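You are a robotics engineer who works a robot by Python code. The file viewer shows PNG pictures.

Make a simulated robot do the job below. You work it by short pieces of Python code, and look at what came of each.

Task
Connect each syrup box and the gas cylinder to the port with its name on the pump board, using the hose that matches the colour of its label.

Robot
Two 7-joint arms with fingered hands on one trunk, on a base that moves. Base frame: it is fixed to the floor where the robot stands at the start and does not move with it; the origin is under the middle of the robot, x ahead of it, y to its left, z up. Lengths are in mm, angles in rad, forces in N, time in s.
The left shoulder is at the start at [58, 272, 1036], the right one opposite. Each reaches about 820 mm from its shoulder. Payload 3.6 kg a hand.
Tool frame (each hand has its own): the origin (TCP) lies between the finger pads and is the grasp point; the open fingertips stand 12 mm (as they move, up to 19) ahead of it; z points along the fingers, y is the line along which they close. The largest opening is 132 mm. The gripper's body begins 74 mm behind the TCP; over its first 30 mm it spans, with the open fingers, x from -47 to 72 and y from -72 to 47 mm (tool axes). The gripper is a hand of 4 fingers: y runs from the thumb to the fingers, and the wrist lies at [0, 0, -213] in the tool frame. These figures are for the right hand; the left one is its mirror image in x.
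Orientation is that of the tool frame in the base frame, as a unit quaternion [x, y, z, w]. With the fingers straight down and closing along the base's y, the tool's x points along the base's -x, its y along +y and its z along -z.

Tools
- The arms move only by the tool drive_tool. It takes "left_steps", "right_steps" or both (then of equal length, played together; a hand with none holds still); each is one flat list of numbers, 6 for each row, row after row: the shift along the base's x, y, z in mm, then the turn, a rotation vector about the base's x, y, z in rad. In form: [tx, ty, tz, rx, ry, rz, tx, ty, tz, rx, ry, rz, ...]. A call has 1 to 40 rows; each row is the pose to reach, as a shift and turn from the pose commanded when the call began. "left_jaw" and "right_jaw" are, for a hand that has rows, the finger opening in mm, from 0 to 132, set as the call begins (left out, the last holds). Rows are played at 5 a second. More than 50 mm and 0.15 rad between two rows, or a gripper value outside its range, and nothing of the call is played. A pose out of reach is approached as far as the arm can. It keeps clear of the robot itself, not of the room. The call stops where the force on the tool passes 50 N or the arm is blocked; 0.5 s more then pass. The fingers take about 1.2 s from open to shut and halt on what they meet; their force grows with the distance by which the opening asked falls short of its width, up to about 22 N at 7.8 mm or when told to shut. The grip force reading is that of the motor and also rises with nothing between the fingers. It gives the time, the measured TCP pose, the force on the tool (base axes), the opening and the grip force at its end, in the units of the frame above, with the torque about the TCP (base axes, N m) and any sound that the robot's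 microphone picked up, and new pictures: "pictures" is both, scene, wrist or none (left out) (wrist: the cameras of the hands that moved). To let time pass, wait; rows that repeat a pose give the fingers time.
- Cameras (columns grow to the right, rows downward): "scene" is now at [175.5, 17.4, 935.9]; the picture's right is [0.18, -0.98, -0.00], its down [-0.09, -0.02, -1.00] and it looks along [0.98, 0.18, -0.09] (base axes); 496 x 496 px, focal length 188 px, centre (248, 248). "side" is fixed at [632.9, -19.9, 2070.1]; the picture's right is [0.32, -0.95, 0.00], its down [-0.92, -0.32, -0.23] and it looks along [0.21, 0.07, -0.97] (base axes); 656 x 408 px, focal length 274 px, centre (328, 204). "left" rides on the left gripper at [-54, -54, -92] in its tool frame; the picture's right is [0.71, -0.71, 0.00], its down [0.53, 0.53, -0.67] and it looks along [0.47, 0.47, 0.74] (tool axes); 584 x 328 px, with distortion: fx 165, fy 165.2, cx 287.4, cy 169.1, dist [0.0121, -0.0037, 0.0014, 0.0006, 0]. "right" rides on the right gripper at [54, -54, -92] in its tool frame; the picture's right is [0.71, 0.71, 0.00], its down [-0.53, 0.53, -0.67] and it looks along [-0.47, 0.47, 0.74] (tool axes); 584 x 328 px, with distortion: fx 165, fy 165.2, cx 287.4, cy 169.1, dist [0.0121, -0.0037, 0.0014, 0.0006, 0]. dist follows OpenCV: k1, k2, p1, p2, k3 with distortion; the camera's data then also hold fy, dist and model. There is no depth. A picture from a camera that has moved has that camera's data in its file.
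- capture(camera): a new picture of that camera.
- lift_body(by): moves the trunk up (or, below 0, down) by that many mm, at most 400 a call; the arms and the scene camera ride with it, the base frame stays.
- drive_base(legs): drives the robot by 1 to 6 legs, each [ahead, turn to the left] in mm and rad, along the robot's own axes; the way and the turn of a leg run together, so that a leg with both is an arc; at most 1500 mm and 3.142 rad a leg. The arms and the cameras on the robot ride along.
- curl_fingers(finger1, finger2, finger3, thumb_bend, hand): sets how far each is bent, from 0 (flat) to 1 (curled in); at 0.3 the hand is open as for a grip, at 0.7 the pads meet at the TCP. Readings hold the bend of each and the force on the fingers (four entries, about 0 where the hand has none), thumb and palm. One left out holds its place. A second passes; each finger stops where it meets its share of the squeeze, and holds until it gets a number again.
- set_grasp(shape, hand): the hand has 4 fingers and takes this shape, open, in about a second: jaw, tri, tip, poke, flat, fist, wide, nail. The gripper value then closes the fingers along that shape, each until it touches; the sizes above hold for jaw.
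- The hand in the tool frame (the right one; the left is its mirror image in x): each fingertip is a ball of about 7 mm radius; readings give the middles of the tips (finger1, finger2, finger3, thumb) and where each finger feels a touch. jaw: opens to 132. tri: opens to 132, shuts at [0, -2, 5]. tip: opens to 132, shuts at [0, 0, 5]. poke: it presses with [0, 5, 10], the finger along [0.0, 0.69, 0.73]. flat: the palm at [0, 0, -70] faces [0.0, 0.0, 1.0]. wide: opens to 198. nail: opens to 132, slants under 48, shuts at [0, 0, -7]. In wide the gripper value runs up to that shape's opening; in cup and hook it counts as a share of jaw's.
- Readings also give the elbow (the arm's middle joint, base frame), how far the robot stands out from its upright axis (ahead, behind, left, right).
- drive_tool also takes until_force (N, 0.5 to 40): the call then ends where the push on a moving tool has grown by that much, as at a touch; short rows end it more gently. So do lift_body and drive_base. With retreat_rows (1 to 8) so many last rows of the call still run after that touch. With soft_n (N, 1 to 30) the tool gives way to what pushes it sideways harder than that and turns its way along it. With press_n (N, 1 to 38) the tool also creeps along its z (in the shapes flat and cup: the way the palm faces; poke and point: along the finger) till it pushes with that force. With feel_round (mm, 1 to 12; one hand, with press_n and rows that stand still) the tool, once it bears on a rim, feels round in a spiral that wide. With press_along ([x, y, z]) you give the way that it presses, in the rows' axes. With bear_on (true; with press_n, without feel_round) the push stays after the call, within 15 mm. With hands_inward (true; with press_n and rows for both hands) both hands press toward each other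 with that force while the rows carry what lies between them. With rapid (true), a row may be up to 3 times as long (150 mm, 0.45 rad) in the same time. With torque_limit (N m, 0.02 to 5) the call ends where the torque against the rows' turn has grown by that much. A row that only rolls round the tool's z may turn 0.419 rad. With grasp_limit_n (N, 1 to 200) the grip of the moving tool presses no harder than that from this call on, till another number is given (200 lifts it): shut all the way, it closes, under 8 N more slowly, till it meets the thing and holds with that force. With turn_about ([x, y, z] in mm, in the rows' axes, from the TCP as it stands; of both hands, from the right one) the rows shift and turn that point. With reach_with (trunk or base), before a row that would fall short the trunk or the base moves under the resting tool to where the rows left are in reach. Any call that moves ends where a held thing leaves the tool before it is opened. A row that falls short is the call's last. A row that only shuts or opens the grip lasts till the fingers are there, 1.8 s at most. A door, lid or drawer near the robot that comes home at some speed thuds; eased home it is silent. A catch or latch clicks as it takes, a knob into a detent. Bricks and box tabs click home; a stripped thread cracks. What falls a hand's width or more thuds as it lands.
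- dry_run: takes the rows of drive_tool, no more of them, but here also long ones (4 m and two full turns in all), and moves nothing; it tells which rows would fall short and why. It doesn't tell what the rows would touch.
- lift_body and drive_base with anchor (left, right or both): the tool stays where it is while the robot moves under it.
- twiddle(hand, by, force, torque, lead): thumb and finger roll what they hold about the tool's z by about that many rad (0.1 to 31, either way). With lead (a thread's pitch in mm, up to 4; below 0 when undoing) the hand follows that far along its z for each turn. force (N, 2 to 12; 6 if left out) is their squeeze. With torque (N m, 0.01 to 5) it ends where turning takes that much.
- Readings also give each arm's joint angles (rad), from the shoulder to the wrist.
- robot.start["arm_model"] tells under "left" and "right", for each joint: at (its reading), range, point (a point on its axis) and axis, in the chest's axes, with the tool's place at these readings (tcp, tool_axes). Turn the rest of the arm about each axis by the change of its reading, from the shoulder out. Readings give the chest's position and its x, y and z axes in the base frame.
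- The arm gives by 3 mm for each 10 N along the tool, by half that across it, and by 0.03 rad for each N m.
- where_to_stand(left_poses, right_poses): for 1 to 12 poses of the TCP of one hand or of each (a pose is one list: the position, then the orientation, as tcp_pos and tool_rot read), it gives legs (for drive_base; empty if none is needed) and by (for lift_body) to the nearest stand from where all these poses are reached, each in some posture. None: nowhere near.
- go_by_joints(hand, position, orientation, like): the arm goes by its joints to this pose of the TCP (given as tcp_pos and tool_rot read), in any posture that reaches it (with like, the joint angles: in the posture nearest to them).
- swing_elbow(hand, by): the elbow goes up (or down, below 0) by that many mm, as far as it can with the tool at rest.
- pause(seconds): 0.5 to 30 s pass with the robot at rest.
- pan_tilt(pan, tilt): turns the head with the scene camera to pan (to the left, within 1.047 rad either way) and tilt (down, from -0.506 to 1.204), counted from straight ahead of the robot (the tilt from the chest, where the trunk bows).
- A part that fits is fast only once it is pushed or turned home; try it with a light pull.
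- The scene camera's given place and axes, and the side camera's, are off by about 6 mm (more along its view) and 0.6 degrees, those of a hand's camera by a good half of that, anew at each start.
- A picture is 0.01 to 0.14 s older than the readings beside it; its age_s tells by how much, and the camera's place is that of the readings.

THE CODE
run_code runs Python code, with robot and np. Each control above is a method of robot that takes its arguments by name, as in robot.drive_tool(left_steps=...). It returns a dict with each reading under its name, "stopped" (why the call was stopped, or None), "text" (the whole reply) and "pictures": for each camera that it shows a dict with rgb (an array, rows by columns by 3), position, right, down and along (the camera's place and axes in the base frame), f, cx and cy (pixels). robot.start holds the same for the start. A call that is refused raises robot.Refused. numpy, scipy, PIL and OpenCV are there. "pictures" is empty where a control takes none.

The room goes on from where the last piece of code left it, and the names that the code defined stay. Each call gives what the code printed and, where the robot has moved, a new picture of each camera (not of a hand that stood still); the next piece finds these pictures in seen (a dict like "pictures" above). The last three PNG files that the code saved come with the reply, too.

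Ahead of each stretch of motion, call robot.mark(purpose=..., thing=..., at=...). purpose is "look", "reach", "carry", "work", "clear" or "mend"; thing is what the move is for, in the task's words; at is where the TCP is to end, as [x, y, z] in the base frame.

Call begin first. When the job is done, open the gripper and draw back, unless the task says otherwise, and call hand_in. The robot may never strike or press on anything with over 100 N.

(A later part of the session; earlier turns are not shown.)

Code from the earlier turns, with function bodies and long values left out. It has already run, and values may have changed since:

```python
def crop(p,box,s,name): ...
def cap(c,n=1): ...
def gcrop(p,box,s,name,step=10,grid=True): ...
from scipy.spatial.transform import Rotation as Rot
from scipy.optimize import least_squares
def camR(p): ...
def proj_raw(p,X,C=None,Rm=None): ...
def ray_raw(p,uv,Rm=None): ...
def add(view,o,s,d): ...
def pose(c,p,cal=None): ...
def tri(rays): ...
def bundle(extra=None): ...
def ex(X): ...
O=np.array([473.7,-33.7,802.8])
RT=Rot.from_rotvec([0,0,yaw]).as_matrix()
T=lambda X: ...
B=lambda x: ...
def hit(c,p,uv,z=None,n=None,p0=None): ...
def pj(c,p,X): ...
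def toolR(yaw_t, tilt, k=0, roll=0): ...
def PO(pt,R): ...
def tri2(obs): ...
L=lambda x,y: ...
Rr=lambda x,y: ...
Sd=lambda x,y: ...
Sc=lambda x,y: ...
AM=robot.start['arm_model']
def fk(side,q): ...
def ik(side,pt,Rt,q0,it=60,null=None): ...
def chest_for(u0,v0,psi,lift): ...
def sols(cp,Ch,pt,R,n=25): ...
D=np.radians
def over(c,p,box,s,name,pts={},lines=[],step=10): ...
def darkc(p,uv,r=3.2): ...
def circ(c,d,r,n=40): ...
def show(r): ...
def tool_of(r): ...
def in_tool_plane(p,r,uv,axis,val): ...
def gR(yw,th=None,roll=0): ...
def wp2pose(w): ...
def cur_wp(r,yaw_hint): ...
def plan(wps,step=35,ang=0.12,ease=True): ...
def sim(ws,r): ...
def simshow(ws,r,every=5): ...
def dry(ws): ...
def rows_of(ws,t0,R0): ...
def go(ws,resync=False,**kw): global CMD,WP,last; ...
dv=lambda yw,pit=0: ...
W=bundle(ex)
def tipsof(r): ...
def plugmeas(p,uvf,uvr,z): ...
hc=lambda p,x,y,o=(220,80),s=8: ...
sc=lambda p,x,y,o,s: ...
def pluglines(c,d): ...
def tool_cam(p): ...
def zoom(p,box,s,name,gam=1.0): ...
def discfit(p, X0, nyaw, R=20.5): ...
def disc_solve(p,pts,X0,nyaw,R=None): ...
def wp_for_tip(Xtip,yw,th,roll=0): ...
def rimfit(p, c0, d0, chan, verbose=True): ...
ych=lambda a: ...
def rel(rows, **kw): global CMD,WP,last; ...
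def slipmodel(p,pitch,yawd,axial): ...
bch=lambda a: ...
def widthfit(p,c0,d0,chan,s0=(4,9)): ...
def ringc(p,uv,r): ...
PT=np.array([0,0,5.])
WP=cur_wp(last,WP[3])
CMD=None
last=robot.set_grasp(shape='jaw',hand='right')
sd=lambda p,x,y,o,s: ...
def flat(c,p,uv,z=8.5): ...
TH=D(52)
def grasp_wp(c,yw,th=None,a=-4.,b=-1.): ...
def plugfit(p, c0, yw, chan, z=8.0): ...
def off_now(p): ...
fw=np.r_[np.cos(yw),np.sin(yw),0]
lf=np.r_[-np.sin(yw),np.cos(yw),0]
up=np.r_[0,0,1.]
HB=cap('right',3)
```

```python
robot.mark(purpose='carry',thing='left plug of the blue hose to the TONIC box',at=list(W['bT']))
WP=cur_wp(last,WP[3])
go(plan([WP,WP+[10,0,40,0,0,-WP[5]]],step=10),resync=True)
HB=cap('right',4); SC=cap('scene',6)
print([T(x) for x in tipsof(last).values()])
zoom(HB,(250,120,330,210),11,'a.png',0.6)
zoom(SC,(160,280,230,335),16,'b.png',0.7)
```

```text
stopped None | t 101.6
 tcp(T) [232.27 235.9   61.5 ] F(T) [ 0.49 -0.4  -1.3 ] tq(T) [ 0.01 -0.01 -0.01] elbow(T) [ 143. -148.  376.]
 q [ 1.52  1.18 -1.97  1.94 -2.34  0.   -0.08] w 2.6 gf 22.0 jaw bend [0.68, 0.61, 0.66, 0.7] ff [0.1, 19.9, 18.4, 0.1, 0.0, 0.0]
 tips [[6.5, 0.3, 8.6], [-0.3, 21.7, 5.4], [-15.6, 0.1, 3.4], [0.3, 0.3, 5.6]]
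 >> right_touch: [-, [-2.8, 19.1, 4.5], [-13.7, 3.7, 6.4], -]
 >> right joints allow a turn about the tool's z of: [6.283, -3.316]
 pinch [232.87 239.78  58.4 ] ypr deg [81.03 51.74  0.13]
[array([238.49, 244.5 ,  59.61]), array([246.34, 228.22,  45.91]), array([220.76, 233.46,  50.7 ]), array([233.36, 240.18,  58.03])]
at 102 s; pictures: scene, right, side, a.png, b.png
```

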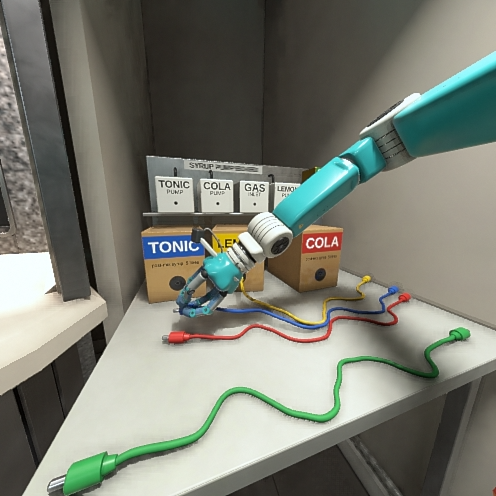

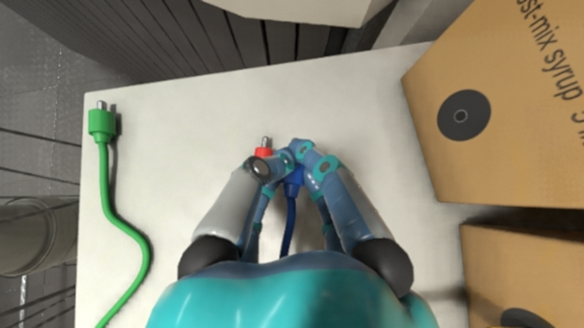

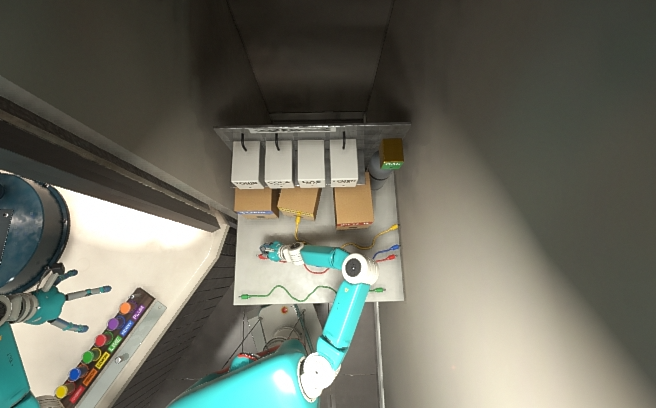

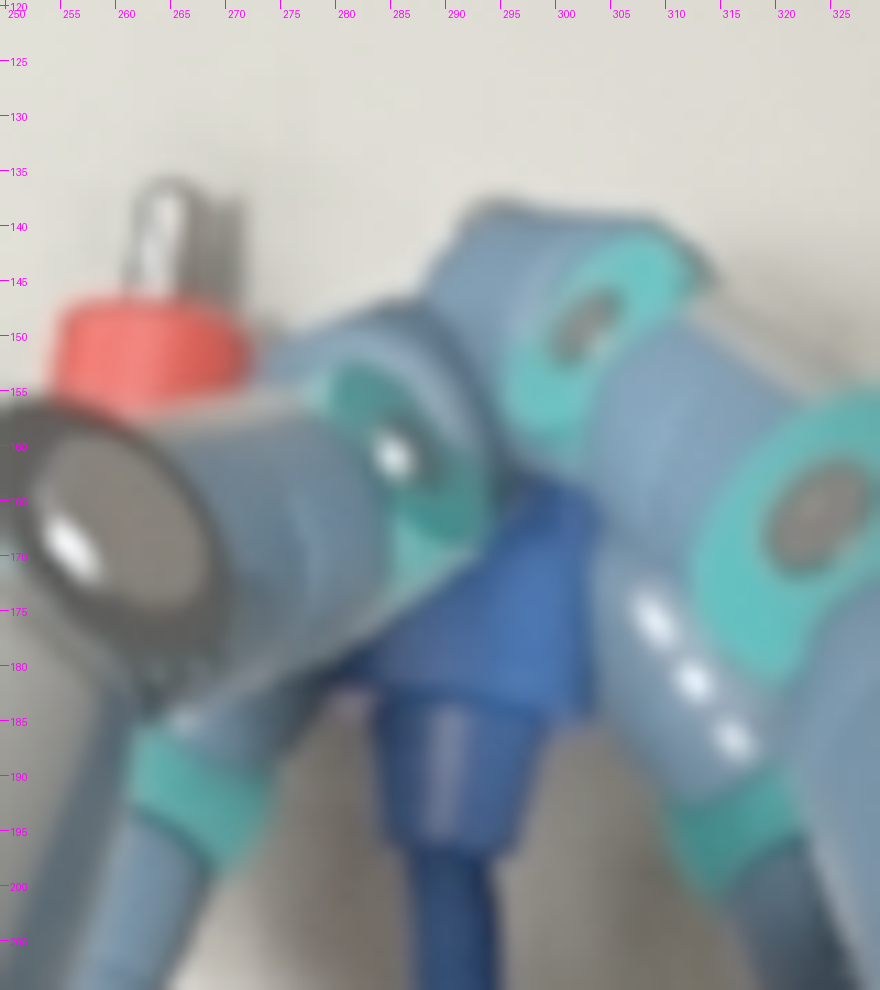

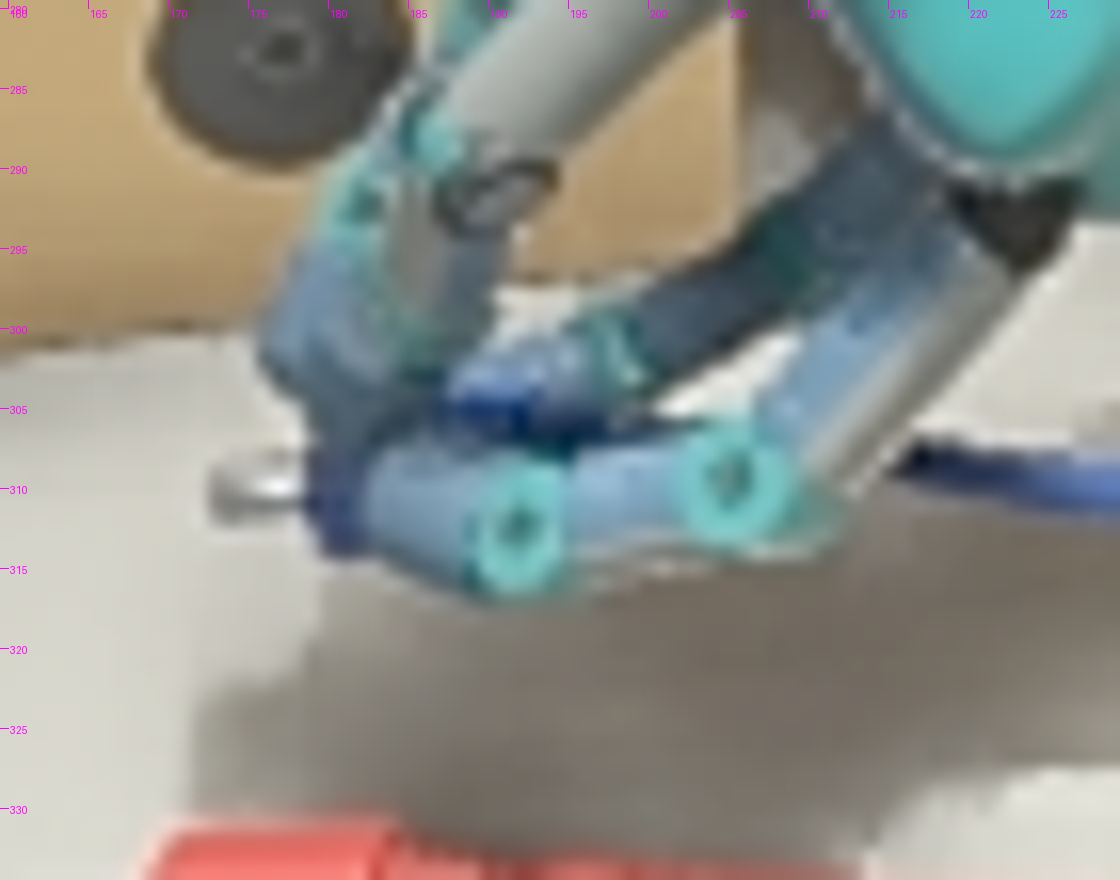

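```python
def fitpose(obs,c0,yw0,pit0=0,prior=None):
    # obs: (cam,pic,uv,s,sigma): the point s mm ahead of the body's centre on the axis
    def f(x):
        d=dv(x[3],x[4]); c=B(x[:3]); r=[(pj(cm,p,c+s*d)[0]-np.array(uv))/sg for cm,p,uv,s,sg in obs]
        if prior: r.append(np.array(prior(x)))
        return np.concatenate(r)
    s=least_squares(f,np.r_[c0,yw0,pit0]); cov=np.linalg.inv(s.jac.T@s.jac)
    print(' centre',s.x[:3],'yaw %.1f pitch %.1f'%tuple(np.degrees(s.x[3:])),'sd',np.sqrt(np.diag(cov))*[1,1,1,57,57],'res',s.fun.round(1)); return B(s.x[:3]),dv(s.x[3],s.x[4])
oh=(250,120);os_=(160,280)
obs=[hc(HB,495,212,oh,11)+(27.25,0.7),hc(HB,463,704,oh,11)+(-13.25,0.4),hc(HB,448,850,oh,11)+(-23.25,0.5),sc(SC,212,492,os_,16)+(27.25,0.3),sc(SC,308,487,os_,16)+(13.25,0.3)]
c,d=fitpose(obs,[233,232,46],D(77))
q=dict(SC); q['rgb']=(255*(SC['rgb']/255.)**0.7).astype(np.uint8)
over('scene',q,(165,290,215,325),22,'b.png',tipsof(last),pluglines(c,d),5)
over('right',HB,(250,120,330,210),11,'a.png',{},pluglines(c,d),5)
```

```text
centre [231.1  232.94  50.15] yaw 75.9 pitch -9.8 sd [0.28 0.2  1.01 0.77 2.19] res [ 1.  -0.8 -0.5  0.9  0.2 -0.3 -2.   1.8  1.5 -1.5]
at 102 s; pictures: b.png, a.png
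```

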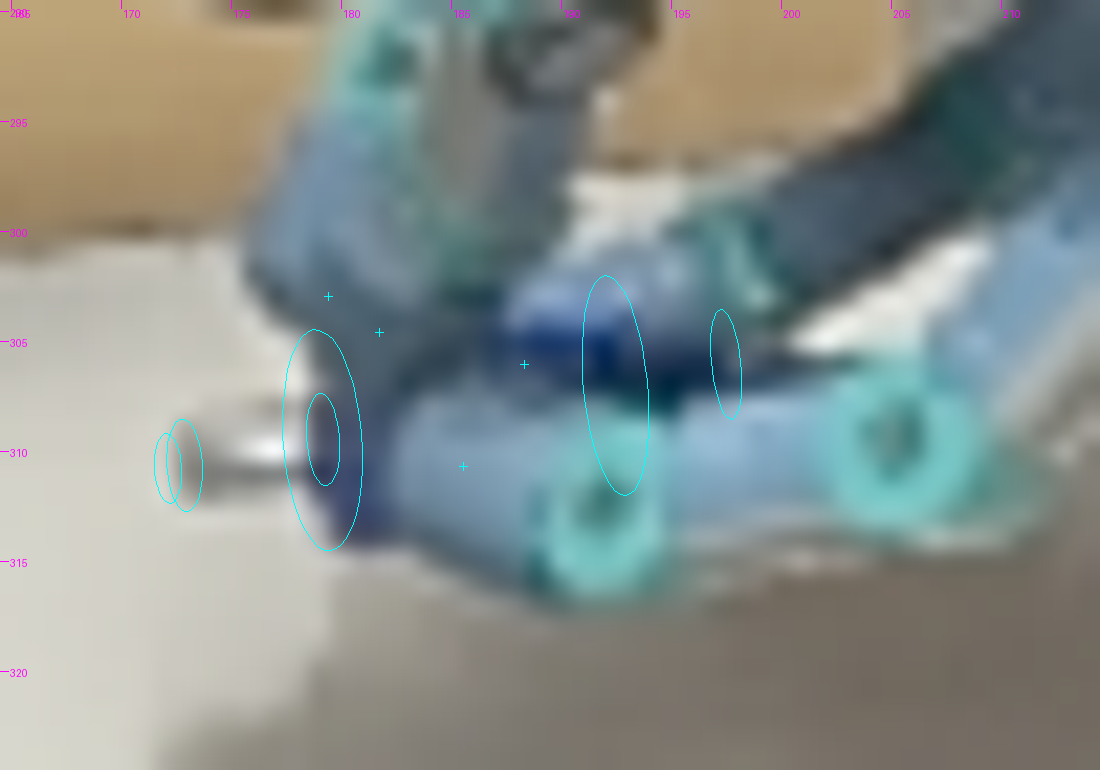

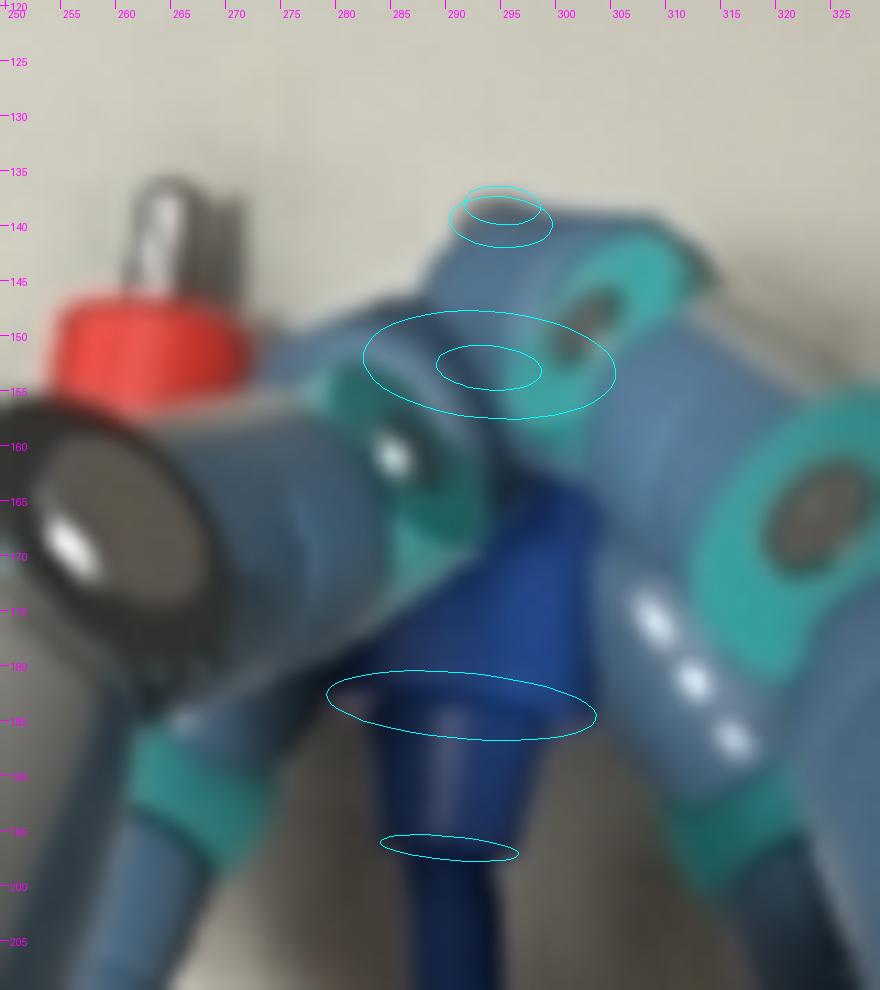

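```python
obs=[hc(HB,495,215,oh,11)+(27.25,1.0),hc(HB,463,704,oh,11)+(-13.25,0.6),hc(HB,448,850,oh,11)+(-23.25,0.6),sc(SC,212,492,os_,16)+(27.25,0.3),sc(SC,308,487,os_,16)+(13.25,0.3),
     ('scene',SC,(192.8,308.8),-13.25,0.4),('scene',SC,(200.8,307.7),-30,0.5)]
c,d=fitpose(obs,[233,232,46],D(77))
tc_,R_=tool_cam(HB); print('tcp cam',T(tc_),'cmd',T(CMD[0]))
tipT=R_.T@(c+27.25*d-tc_); dTl=R_.T@d; print('tip',T(c+27.25*d),tipT,dTl)
pts=discfit(HB,W['bT'],0.0,21.3); xx,e=disc_solve(HB,pts,W['bT'],0.0); print('TONIC hole',T(xx[:3]),xx[3],e,len(pts))
uv,_=darkc(SC,pj('scene',SC,W['bT'])[0],10); print('scene hole',T(hit('scene',SC,uv,n=RT[:,0],p0=xx[:3])))
a=hit('right',HB,(402.5,82),z=O[2]-2); b=hit('right',HB,(436,200.5),z=O[2]-2); print(T(a),T(b))
```

```text
centre [231.4  233.07  48.42] yaw 74.9 pitch -6.2 sd [0.37 0.23 0.46 0.97 1.13] res [ 1.6 -1.2 -0.4  0.8 -0.2 -0.3 -2.4  1.2  1.3 -0.6  0.6 -0.3  1.4 -0.1]
tcp cam [229.9  235.7   62.73] cmd [232.51 235.12  63.91]
tip [238.48 259.22  45.48] [ 4.69  2.25 29.95] [ 0.45 -0.3   0.84]
TONIC hole [380.6  255.82  46.23] 21.201558610281833 0.1191527706608148 47
scene hole [380.6  253.82  46.38]
[382.78 326.02  -2.  ] [379.92 182.84  -2.  ]
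at 102 s; pictures: none, as the robot has not moved
```

```python
tipT=tipT+R_.T@np.array([0,0,-0.6])
OFF=np.zeros(3); nY=D(-0.3); n=dv(nY); nT=np.r_[np.cos(nY),np.sin(nY),0,0,0,0]; lT=np.r_[-np.sin(nY),np.cos(nY),0,0,0,0]
HOLE=B([381.3,254.8,46.3]); hy=nY+D(5.5); hth=D(56)
w1=wp_for_tip(HOLE-14*n,hy,hth); print(w1)
ws=plan([WP,[285,245,64,D(40),D(54),0],w1],step=20,ang=0.1); simshow(ws,last,4)
go(ws)
HC=cap('right',5); SC=cap('scene',5)
tc_,R_=tool_cam(HC); d=R_@dTl; tp=tc_+R_@tipT
over('right',HC,(250,95,335,205),10,'a.png',{},pluglines(tp-27.25*d,d)+[circ(HOLE,n,21.3),circ(HOLE,n,4.5)],5)
q=dict(SC); q['rgb']=(255*(SC['rgb']/255.)**0.7).astype(np.uint8)
over('scene',q,(150,255,210,315),17,'b.png',{},pluglines(tp-27.25*d,d),5)
```

```text
[345.25 257.8   59.42   0.09   0.98   0.  ]
0 [235. 239.  61.] [ 1.46  1.2  -1.87  1.96 -2.35  0.06 -0.08] err0.000 elbow [ 141. -156.  364.] wrist [203.  70. 195.]
4 [260. 242.  64.] [ 1.02  1.15 -1.31  2.06 -2.65  0.59  0.23] err0.000 elbow [ 125. -179.  279.] wrist [167.  94. 195.]
8 [290. 246.  64.] [ 0.95  0.98 -1.18  2.04 -2.85  1.02  0.5 ] err0.000 elbow [ 131. -145.  235.] wrist [148. 141. 192.]
9 [299. 247.  64.] [ 0.96  0.93 -1.18  2.02 -2.86  1.12  0.57] err0.022 elbow [ 134. -131.  229.] wrist [147. 156. 190.]
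10 [308. 249.  63.] [ 1.05  0.9  -1.28  1.98 -2.86  1.19  0.7 ] err0.038 elbow [ 145. -113.  243.] wrist [147. 172. 189.]
11 [317. 251.  62.] [ 1.16  0.87 -1.4   1.93 -2.86  1.25  0.85] err0.019 elbow [156. -91. 262.] wrist [149. 189. 187.]
12 [327. 253.  61.] [ 1.19  0.81 -1.42  1.87 -2.86  1.32  0.91] err0.001 elbow [159. -72. 262.] wrist [153. 207. 185.]
15 [345. 258.  59.] [ 1.2   0.7  -1.39  1.73 -2.84  1.44  0.96] err0.000 elbow [160. -39. 252.] wrist [165. 241. 181.]
stopped None | t 104.5
 tcp(T) [293.39 244.74  64.9 ] F(T) [-0.99 -1.23 -0.8 ] tq(T) [0.   0.   0.01] elbow(T) [ 130. -136.  227.]
 q [ 0.94  0.94 -1.16  2.02 -2.86  1.09  0.52] w 2.6 gf 21.6 jaw bend [0.68, 0.61, 0.66, 0.7] ff [0.0, 24.5, 22.0, 0.0, 0.0, 0.0]
 tips [[6.5, 0.3, 8.6], [-0.3, 21.7, 5.4], [-14.0, -0.2, 2.9], [0.1, 0.3, 3.7]]
 >> right_touch: [-, [-3.2, 18.1, 5.9], [-13.2, 3.0, 8.1], -]
 >> right hand out of reach, approached as far as the arm can: row 10 (row 10: joint 5 at its end (1 is at the shoulder); short by 3.0 mm and 0.035 rad)
 >> right joints allow a turn about the tool's z of: [2.793, -3.491]
 pinch [296.79 246.93  61.96] ypr deg [32.78 54.02 -0.08]
at 105 s; pictures: scene, right, side, a.png, b.png
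```

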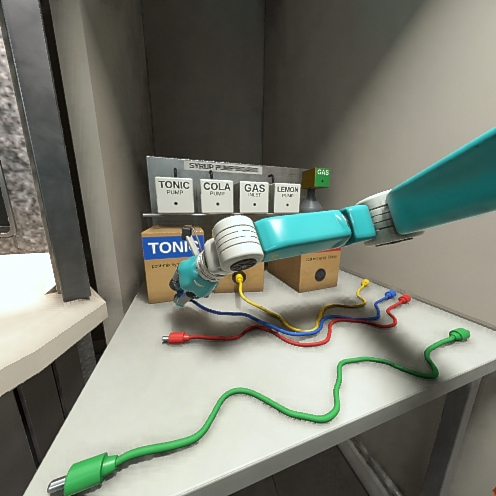

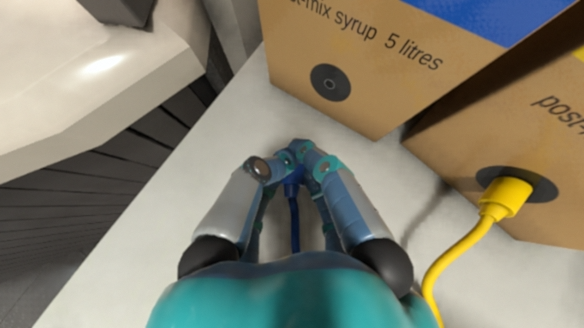

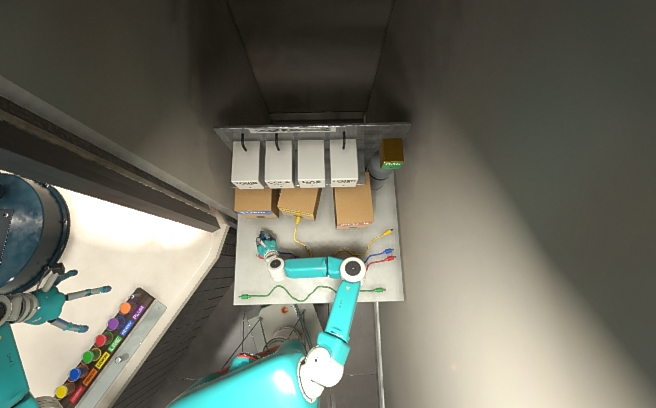

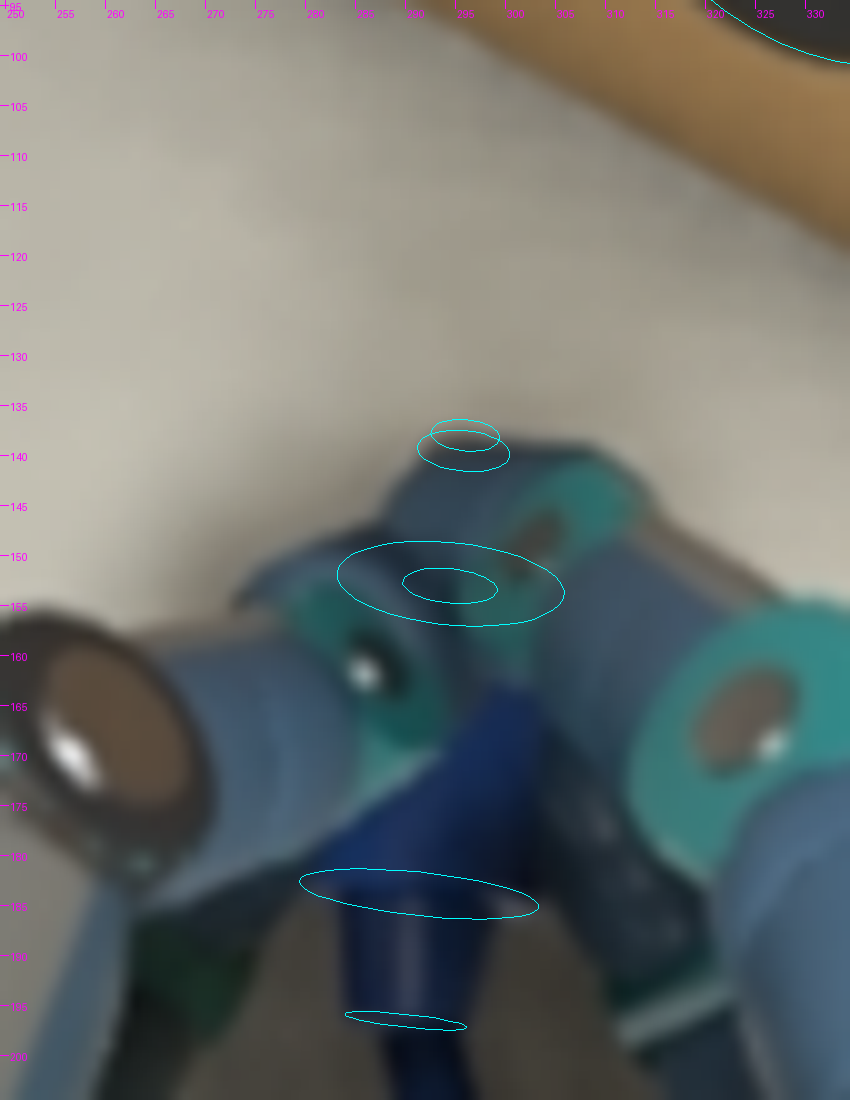

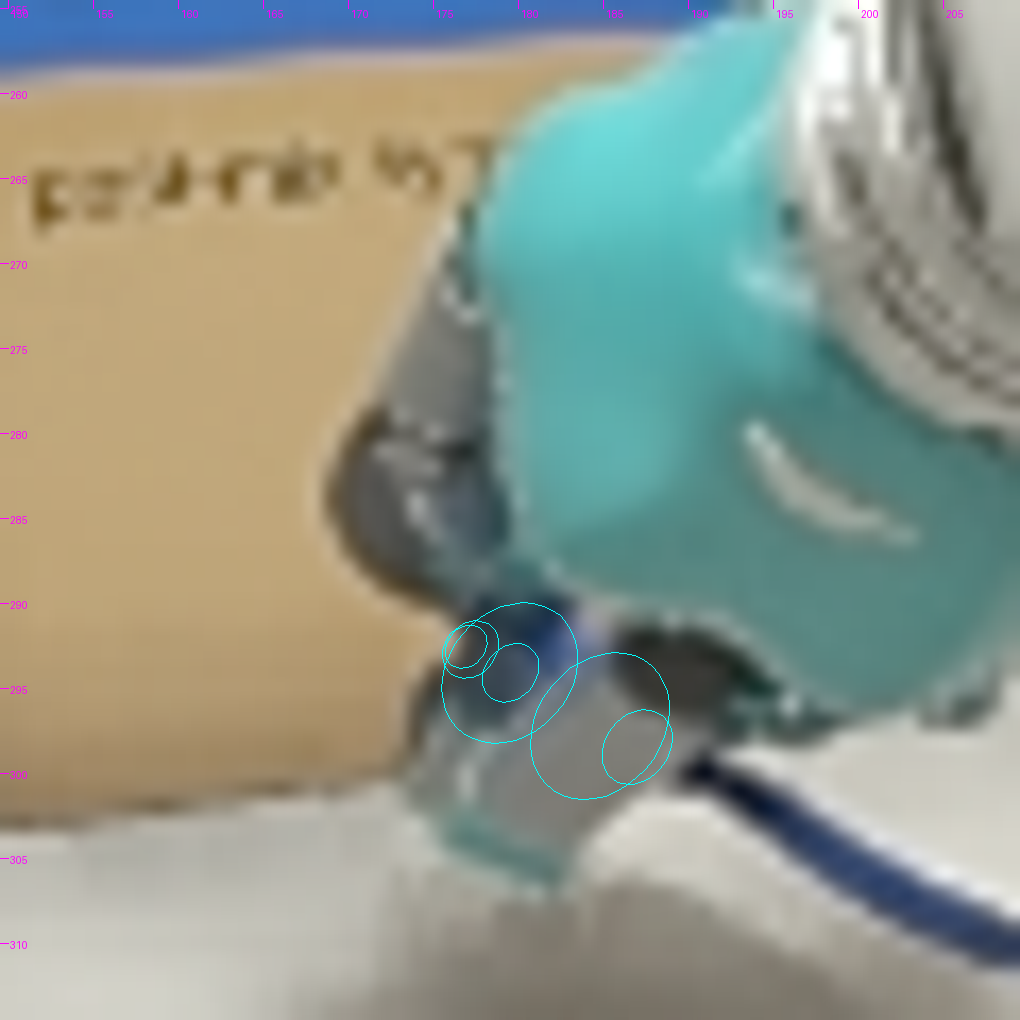

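```python
def go(ws,resync=False,**kw):
    global last,CMD,WP
    ws=list(ws)
    if CMD is None or resync:
        t,Rt=tool_of(last); CMD=(t,Rot.from_matrix(Rt))
    hint=ws[-1][3]
    while ws:
        rr=np.array(rows_of(ws[:40],*CMD)).reshape(-1,6); dd=np.diff(np.vstack([np.zeros(6),rr]),axis=0)
        bad=np.where((np.linalg.norm(dd[:,3:],axis=1)>0.149)|(np.linalg.norm(dd[:,:3],axis=1)>49.5))[0]
        n_=int(bad[0]) if len(bad) else len(rr); assert n_>0
        last=robot.drive_tool(right_steps=[float(x) for x in rr[:n_].ravel()],**kw)
        if last['stopped'] or 'out of reach' in last['text']: CMD=None; WP=cur_wp(last,hint); break
        CMD=wp2pose(ws[n_-1]); WP=np.array(ws[n_-1]); ws=ws[n_:]
    show(last); w=cur_wp(last,WP[3]); print(' pinch',w[:3],'ypr deg',np.degrees(w[3:])); return last
CMD=None; WP=cur_wp(last,D(30))
def wp_plug(Xtip,nyaw,roll=0,pitch=0):
    # hand pose that puts the held plug's tip at Xtip with its axis along yaw nyaw, hand rolled about that axis
    nn=dv(nyaw,pitch); s=least_squares(lambda a:gR(a[0],a[1],0).apply(dTl)-nn,[nyaw,TH])
    R=Rot.from_rotvec(nn*roll)*gR(s.x[0],s.x[1],0); a=least_squares(lambda a:(gR(*a)*R.inv()).as_rotvec(),[s.x[0],s.x[1],roll]).x
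    return np.r_[T(Xtip-R.apply(tipT)+OFF+R.apply(PT)),a]
dTl=gR(D(5.5),D(56)).inv().apply(dv(0))
for ro in(0,12,-12):
    w1=wp_plug(HOLE-14*n,nY,D(ro)); ws=plan([WP,w1],step=20,ang=0.1); print(ro); simshow(np.array(list(ws)+[wp_plug(HOLE+14*n,nY,D(ro))]),last,2)
```

```text
0
0 [300. 248.  62.] [ 0.95  0.92 -1.17  2.   -2.86  1.12  0.56] err0.021 elbow [ 133. -129.  227.] wrist [148. 158. 189.]
1 [310. 250.  61.] [ 1.04  0.89 -1.28  1.97 -2.86  1.18  0.7 ] err0.037 elbow [ 144. -111.  242.] wrist [149. 174. 188.]
2 [319. 252.  61.] [ 1.15  0.86 -1.4   1.92 -2.86  1.24  0.85] err0.019 elbow [155. -89. 262.] wrist [152. 190. 186.]
4 [337. 256.  60.] [ 1.19  0.76 -1.41  1.8  -2.85  1.38  0.94] err0.000 elbow [160. -54. 258.] wrist [160. 226. 183.]
6 [345. 258.  59.] [ 1.2   0.71 -1.4   1.73 -2.84  1.44  0.97] err0.000 elbow [160. -39. 254.] wrist [165. 241. 181.]
7 [373. 258.  59.] [ 1.21  0.7  -1.39  1.63 -2.83  1.35  0.93] err0.000 elbow [161. -36. 257.] wrist [193. 241. 181.]
12
0 [300. 247.  62.] [ 0.93  0.92 -1.16  2.01 -2.86  1.1   0.55] err0.018 elbow [ 131. -132.  225.] wrist [149. 155. 189.]
1 [308. 249.  61.] [ 0.98  0.91 -1.2   1.98 -2.86  1.14  0.67] err0.042 elbow [ 137. -122.  231.] wrist [151. 164. 187.]
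2 [316. 250.  61.] [ 1.07  0.9  -1.32  1.95 -2.86  1.16  0.84] err0.052 elbow [ 147. -109.  250.] wrist [153. 173. 185.]
3 [323. 251.  61.] [ 1.2   0.89 -1.47  1.92 -2.86  1.18  1.03] err0.043 elbow [158. -91. 275.] wrist [156. 183. 183.]
4 [331. 253.  60.] [ 1.29  0.86 -1.58  1.88 -2.86  1.2   1.18] err0.022 elbow [164. -73. 293.] wrist [159. 193. 180.]
5 [339. 254.  60.] [ 1.32  0.82 -1.61  1.84 -2.86  1.24  1.27] err0.005 elbow [167. -60. 296.] wrist [162. 204. 178.]
6 [343. 255.  60.] [ 1.32  0.8  -1.61  1.81 -2.86  1.26  1.31] err0.000 elbow [167. -54. 293.] wrist [164. 211. 176.]
8 [373. 255.  60.] [ 1.32  0.79 -1.6   1.7  -2.84  1.19  1.28] err0.000 elbow [167. -49. 294.] wrist [193. 213. 175.]
-12
0 [300. 248.  62.] [ 0.95  0.92 -1.18  2.01 -2.86  1.12  0.55] err0.020 elbow [ 133. -128.  228.] wrist [148. 158. 190.]
1 [308. 250.  61.] [ 1.05  0.89 -1.29  1.97 -2.86  1.2   0.66] err0.030 elbow [ 146. -108.  244.] wrist [147. 176. 189.]
2 [315. 252.  61.] [ 1.15  0.85 -1.38  1.93 -2.86  1.28  0.75] err0.010 elbow [155. -86. 259.] wrist [148. 195. 187.]
4 [331. 256.  60.] [ 1.18  0.73 -1.39  1.8  -2.84  1.44  0.77] err0.000 elbow [159. -48. 253.] wrist [154. 233. 185.]
6 [343. 260.  59.] [ 1.21  0.64 -1.39  1.67 -2.82  1.54  0.78] err0.000 elbow [159. -17. 249.] wrist [164. 265. 182.]
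8 [373. 260.  59.] [ 1.23  0.62 -1.38  1.54 -2.8   1.47  0.73] err0.000 elbow [160.  -9. 252.] wrist [193. 270. 181.]
at 105 s; pictures: none, as the robot has not moved
```

```python
last=robot.swing_elbow(hand='right',by=100); show(last)
WP=cur_wp(last,D(30))
w1=wp_plug(HOLE-14*n,nY); ws=plan([WP,w1],step=15,ang=0.1); o=simshow(ws,last,3)
if max(x[1] for x in o)<2e-3:
    go(ws,resync=True)
    HC=cap('right',5); SC=cap('scene',5)
    tc_,R_=tool_cam(HC); d=R_@dTl; tp=tc_+R_@tipT
    over('right',HC,(250,95,335,205),10,'a.png',{},pluglines(tp-27.25*d,d)+[circ(HOLE,n,21.3),circ(HOLE,n,4.5)],5)
    zoom(HC,(250,95,335,205),10,'b.png',0.5)
```

```text
stopped None | t 105.4
 tcp(T) [293.05 244.97  65.3 ] F(T) [-0.06 -0.73 -0.6 ] tq(T) [0.02 0.02 0.04] elbow(T) [ 132. -136.  233.]
 q [ 0.97  0.95 -1.19  2.03 -2.86  1.08  0.55] w 2.6 gf 21.5 jaw bend [0.68, 0.61, 0.66, 0.7] ff [0.1, 24.6, 22.1, 0.0, 0.0, 0.0]
 tips [[6.5, 0.3, 8.6], [-0.3, 21.7, 5.4], [-14.0, -0.2, 2.9], [0.1, 0.3, 3.7]]
 >> right_touch: [-, [-2.6, 19.1, 5.4], [-13.0, 3.2, 8.4], -]
 >> right hand out of reach, approached as far as the arm can: row 1
0 [300. 248.  62.] [ 0.97  0.93 -1.2   2.01 -2.86  1.11  0.58] err0.008 elbow [ 135. -128.  232.] wrist [148. 158. 190.]
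1 [309. 250.  62.] [ 1.04  0.9  -1.27  1.97 -2.86  1.19  0.69] err0.027 elbow [ 144. -111.  240.] wrist [149. 174. 188.]
2 [319. 252.  61.] [ 1.14  0.86 -1.37  1.92 -2.86  1.25  0.82] err0.016 elbow [153. -90. 256.] wrist [151. 190. 186.]
3 [328. 254.  60.] [ 1.17  0.81 -1.4   1.86 -2.86  1.32  0.89] err0.002 elbow [157. -72. 258.] wrist [155. 208. 185.]
6 [345. 258.  59.] [ 1.19  0.71 -1.38  1.73 -2.85  1.44  0.95] err0.000 elbow [158. -40. 249.] wrist [165. 241. 181.]
at 105 s; pictures: scene, side
```

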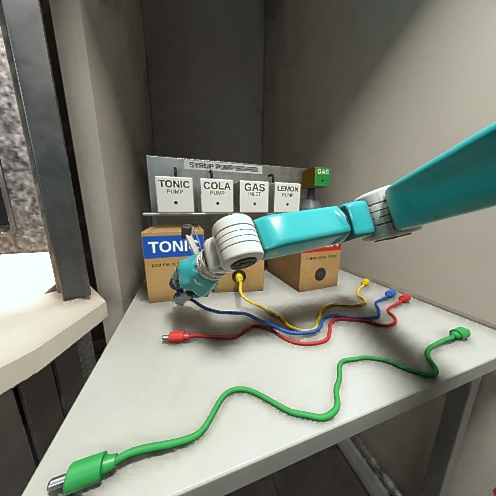

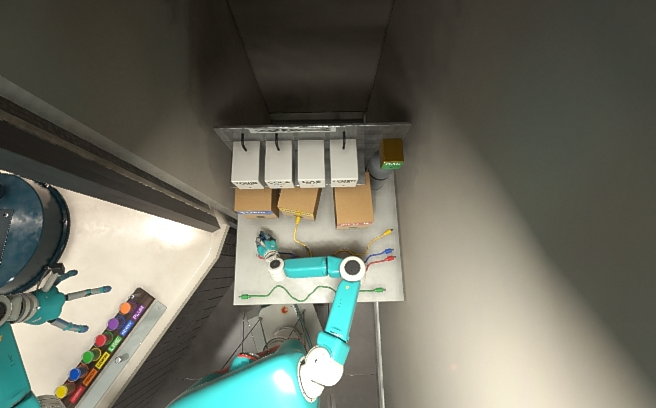

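```python
for mid in ([318,254,64,D(17),D(47),0],[316,254,64,D(15),D(44),0],[316,256,62,D(15),D(48),D(-10)]):
    for ro in (0,-10):
        w1=wp_plug(HOLE-14*n,nY,D(ro)); ws=plan([WP,mid,w1],step=15,ang=0.08); o=sim(np.array(list(ws)+[wp_plug(HOLE+14*n,nY,D(ro))]),last)
        print(np.degrees(mid[3:]),ro,'q5',np.array([x[0][4] for x in o]),'err %.3f'%max(x[1] for x in o),'elbow',o[-1][2].round())
```

```text
[17. 47.  0.] 0 q5 [-2.83 -2.77 -2.73 -2.71 -2.71 -2.74 -2.8  -2.86 -2.86 -2.86 -2.84] err 0.000 elbow [158. -38. 247.]
[17. 47.  0.] -10 q5 [-2.83 -2.77 -2.73 -2.71 -2.71 -2.75 -2.79 -2.84 -2.86 -2.86 -2.85] err 0.000 elbow [155. -17. 236.]
[15. 44.  0.] 0 q5 [-2.83 -2.76 -2.7  -2.66 -2.64 -2.64 -2.69 -2.77 -2.85 -2.86 -2.86 -2.84] err 0.000 elbow [158. -38. 247.]
[15. 44.  0.] -10 q5 [-2.83 -2.76 -2.7  -2.66 -2.64 -2.65 -2.7  -2.76 -2.82 -2.86 -2.86 -2.85] err 0.000 elbow [155. -17. 236.]
[ 15.  48. -10.] 0 q5 [-2.85 -2.82 -2.79 -2.77 -2.76 -2.76 -2.78 -2.83 -2.86 -2.86 -2.86 -2.84] err 0.000 elbow [158. -38. 247.]
[ 15.  48. -10.] -10 q5 [-2.84 -2.8  -2.78 -2.76 -2.76 -2.75 -2.78 -2.84 -2.86 -2.86 -2.85] err 0.000 elbow [155. -17. 236.]
at 105 s; pictures: none, as the robot has not moved
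```

```python
def swivel_scan(w,q0,r=None,steps=(-14,15),st=0.08):
    r=last if r is None else r
    Ch=Rot.from_matrix(np.array(r['chest axes']).T).as_matrix(); cp=np.array(r['chest position']); p,R=wp2pose(w); pt=Ch.T@(p-cp); Rt=Ch.T@R.as_matrix()
    save=AM['right']['range']; AM['right']['range']=[[-9,9]]*7
    q,e=ik('right',pt,Rt,q0); out=[]
    for sg,N in((-1,-steps[0]),(1,steps[1])):
        qq=q.copy(); prev=None
        for i in range(N):
            _,_,pts,axs=fk('right',qq); pp=fk('right',qq)[0]; J=np.vstack([np.cross(axs,pp-pts).T/300,axs.T]); v=np.linalg.svd(J)[2][-1]
            if prev is None: v*=sg*np.sign(v[2])
            else: v*=np.sign(v@prev)
            prev=v; qq,e=ik('right',pt,Rt,qq+st*v*2.5); out.append((sg*(i+1),qq.copy(),T(Ch@fk('right',qq)[2][3]+cp)))
    AM['right']['range']=save
    return sorted(out,key=lambda a:a[0])
for th in(56,68):
    print(th)
    for i,q,el in swivel_scan(np.array([365,257,60,D(5),D(th),0]),last['right_joint angles'],steps=(-12,9))[::2]: print(i,q,el.round())
```

```text
56
-12 [ 2.03  0.29 -2.62  1.64 -2.39  0.81  1.93] [111. 135. 441.]
-10 [ 1.92  0.45 -2.4   1.65 -2.44  0.96  1.71] [140.  88. 423.]
-8 [ 1.77  0.59 -2.17  1.66 -2.52  1.1   1.51] [160.  44. 392.]
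-6 [ 1.59  0.68 -1.92  1.66 -2.61  1.21  1.32] [169.   7. 351.]
-4 [ 1.41  0.72 -1.66  1.67 -2.71  1.31  1.13] [169. -20. 305.]
-2 [ 1.22  0.71 -1.39  1.67 -2.82  1.38  0.94] [161. -37. 256.]
1 [ 0.95  0.61 -1.02  1.66 -3.02  1.45  0.64] [131. -43. 181.]
3 [ 0.8   0.48 -0.78  1.65 -3.17  1.46  0.43] [102. -32. 135.]
5 [ 0.68  0.32 -0.57  1.65 -3.32  1.43  0.21] [67. -9. 97.]
7 [ 0.59  0.14 -0.36  1.64 -3.48  1.37 -0.01] [27. 26. 70.]
9 [ 0.54 -0.07 -0.16  1.64 -3.62  1.28 -0.22] [-12.  69.  59.]
68
-12 [ 1.95  0.24 -2.61  1.65 -2.52  1.09  2.05] [115. 144. 411.]
-10 [ 1.83  0.41 -2.39  1.65 -2.63  1.22  1.84] [144.  95. 392.]
-8 [ 1.68  0.54 -2.16  1.66 -2.74  1.31  1.63] [162.  50. 361.]
-6 [ 1.51  0.63 -1.92  1.67 -2.87  1.39  1.43] [169.  12. 321.]
-4 [ 1.32  0.67 -1.67  1.67 -3.    1.43  1.23] [165. -17. 275.]
-2 [ 1.13  0.67 -1.41  1.67 -3.13  1.44  1.02] [152. -37. 227.]
1 [ 0.87  0.57 -1.04  1.66 -3.33  1.42  0.71] [116. -46. 155.]
3 [ 0.71  0.45 -0.81  1.66 -3.47  1.36  0.5 ] [ 81. -36. 111.]
5 [ 0.58  0.29 -0.59  1.65 -3.6   1.27  0.29] [ 41. -14.  74.]
7 [ 0.49  0.1  -0.39  1.64 -3.72  1.16  0.08] [-3. 21. 51.]
9 [ 0.43 -0.1  -0.19  1.64 -3.82  1.02 -0.13] [-44.  64.  43.]
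at 105 s; pictures: none, as the robot has not moved
```

```python
go(plan([WP,[318,254,66,D(13),D(45),0]],step=15,ang=0.1,ease=False),resync=True)
last=robot.swing_elbow(hand='right',by=140); show(last)
w1=wp_plug(HOLE-14*n,nY); ws=plan([WP,w1],step=12,ang=0.08); o=simshow(ws,last,3)
if max(x[1] for x in o)<2e-3:
    go(ws)
    HC=cap('right',5); SC=cap('scene',5)
    tc_,R_=tool_cam(HC); d=R_@dTl; tp=tc_+R_@tipT
    over('right',HC,(250,95,335,205),10,'a.png',{},pluglines(tp-27.25*d,d)+[circ(HOLE,n,21.3),circ(HOLE,n,4.5)],5)
    zoom(HC,(250,95,335,205),10,'b.png',0.5)
```

```text
stopped None | t 106.9
 tcp(T) [314.53 253.09  69.1 ] F(T) [-0.49 -1.31 -0.9 ] tq(T) [-0.03  0.01  0.03] elbow(T) [152. -71. 237.]
 q [ 1.08  0.76 -1.15  1.85 -2.67  1.43  0.67] w 2.6 gf 21.9 jaw bend [0.68, 0.61, 0.67, 0.7] ff [0.1, 24.6, 23.3, 0.2, 0.0, 0.1]
 tips [[6.5, 0.3, 8.6], [-0.3, 21.7, 5.4], [-12.9, 0.3, 2.4], [0.1, 0.3, 3.7]]
 >> right_touch: [-, [-2.9, 19.4, 7.7], [-11.5, 3.0, 8.7], -]
 >> right joints allow a turn about the tool's z of: [2.618, -4.712]
 pinch [317.98 253.9   65.58] ypr deg [12.97 45.23  0.18]
stopped None | t 109.0
 tcp(T) [314.86 252.54  69.2 ] F(T) [-0.14 -1.23 -0.3 ] tq(T) [ 0.04 -0.01  0.06] elbow(T) [168. -29. 372.]
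 q [ 1.61  0.8  -1.84  1.85 -2.47  1.13  1.15] w 2.5 gf 22.1 jaw bend [0.68, 0.61, 0.68, 0.7] ff [0.0, 23.3, 22.6, 0.0, 0.0, 0.0]
 tips [[6.5, 0.3, 8.6], [0.4, 20.1, 4.9], [-12.9, 0.3, 2.4], [-0.1, 0.6, 3.6]]
 >> right_touch: [-, [-3.2, 19.4, 7.7], [-10.8, 2.8, 9.4], -]
0 [321. 254.  65.] [ 1.6   0.79 -1.85  1.83 -2.49  1.14  1.16] err0.000 elbow [170. -24. 368.] wrist [167. 222. 216.]
3 [343. 258.  60.] [ 1.56  0.7  -1.86  1.74 -2.63  1.28  1.3 ] err0.000 elbow [170.  -1. 345.] wrist [165. 239. 185.]
4 [345. 258.  59.] [ 1.55  0.69 -1.86  1.73 -2.64  1.29  1.32] err0.000 elbow [170.   1. 343.] wrist [165. 241. 181.]
stopped stopped in row 1 (right hand): the held thing left the tool; the commanded pose is now the measured one | t 110.3
 tcp(T) [314.07 252.73  68.  ] F(T) [ 0.55 -0.53  0.2 ] tq(T) [-0.02  0.02  0.  ] elbow(T) [169. -27. 372.]
 q [ 1.61  0.8  -1.84  1.85 -2.47  1.13  1.14] w 2.6 gf 22.3 jaw bend [0.69, 0.72, 0.72, 0.7] ff [0.1, 0.1, 0.1, 0.0, 0.0, 0.1]
 tips [[5.6, 0.1, 7.1], [0.9, 6.7, -1.0], [-8.1, 0.1, 0.3], [-0.1, 0.5, 3.7]]
 >> right joints allow a turn about the tool's z of: [2.618, -4.712]
 >> stopped in row 1 (right hand): the held thing left the tool; the commanded pose is now the measured one
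 pinch [317.53 253.53  64.48] ypr deg [12.97 45.23  0.18]
at 110 s; pictures: scene, right, side, a.png, b.png
```

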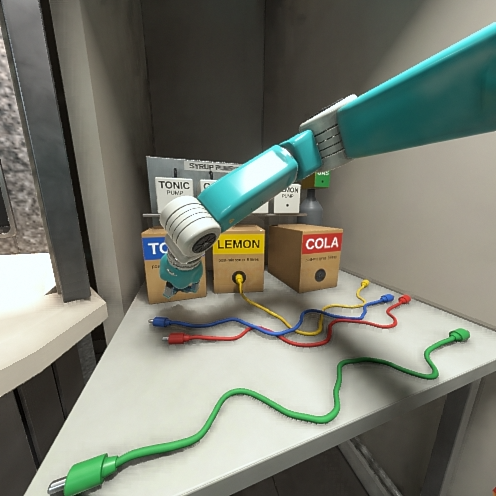

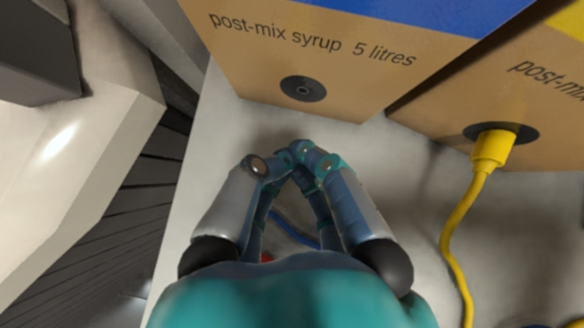

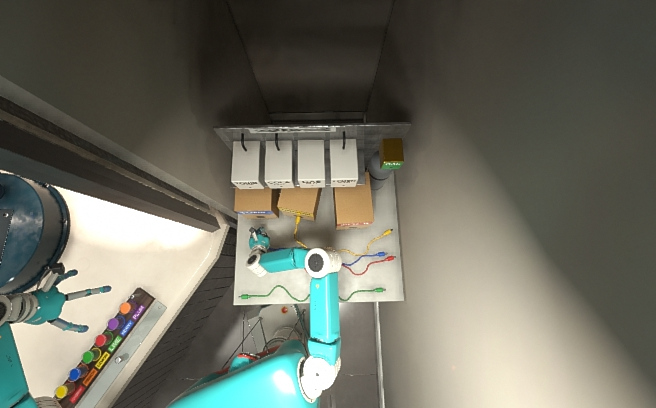

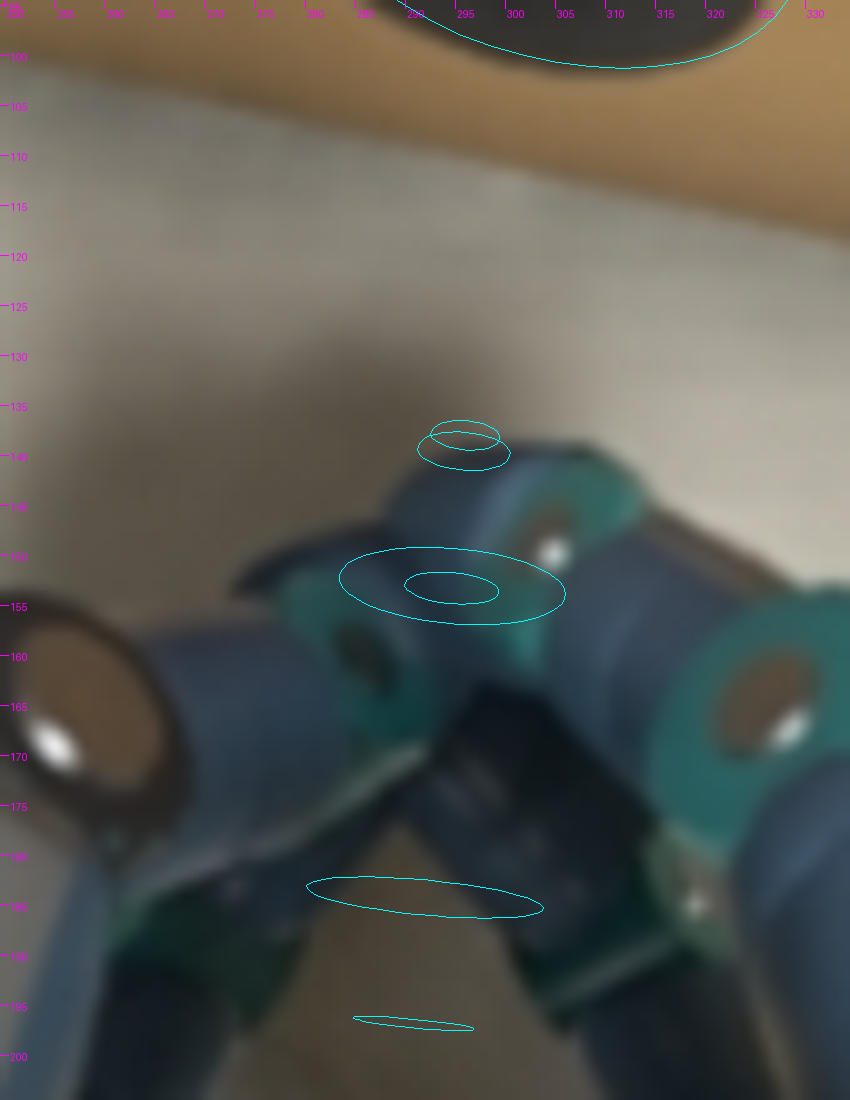

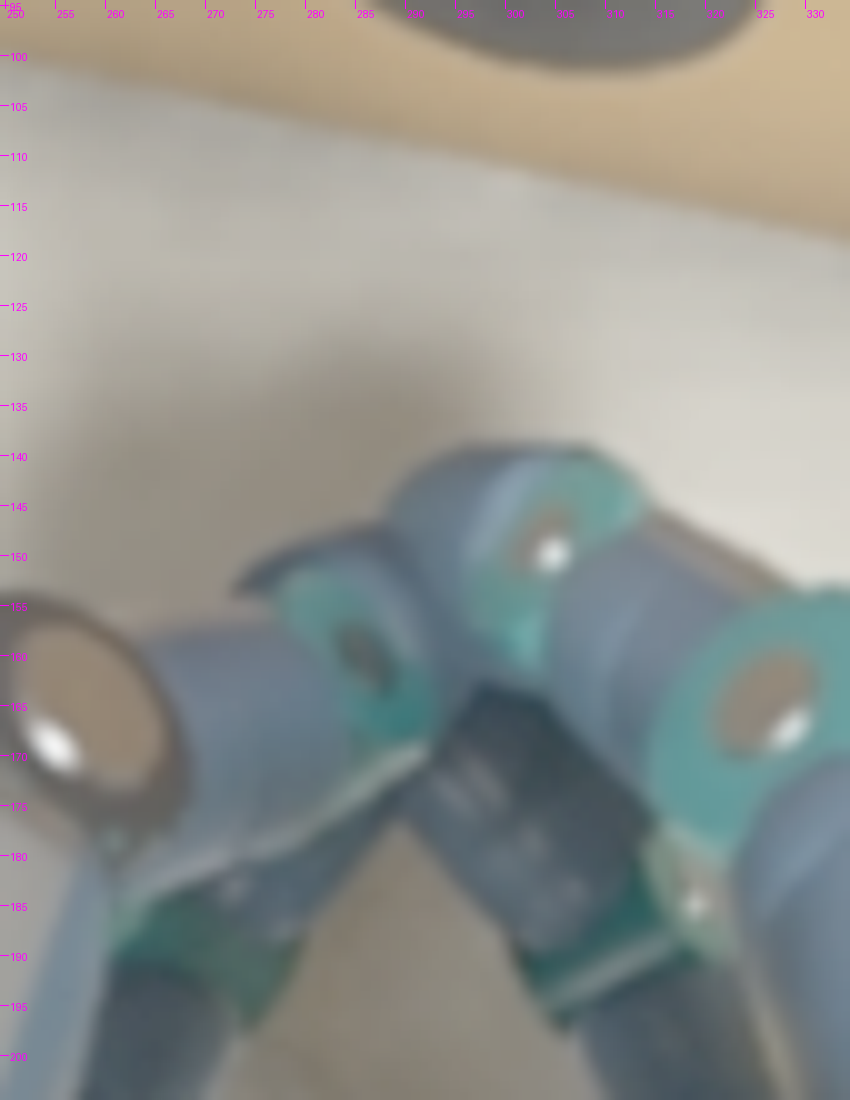

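```python
SD=cap('side',5); SC=cap('scene',5)
gcrop(SD,(225,195,410,310),8,'a.png',10)
gcrop(SC,(140,295,260,365),11,'c.png',10)
gcrop(SC,(240,265,430,365),7,'b.png',10)
```

```text
at 110 s; pictures: a.png, c.png, b.png
```

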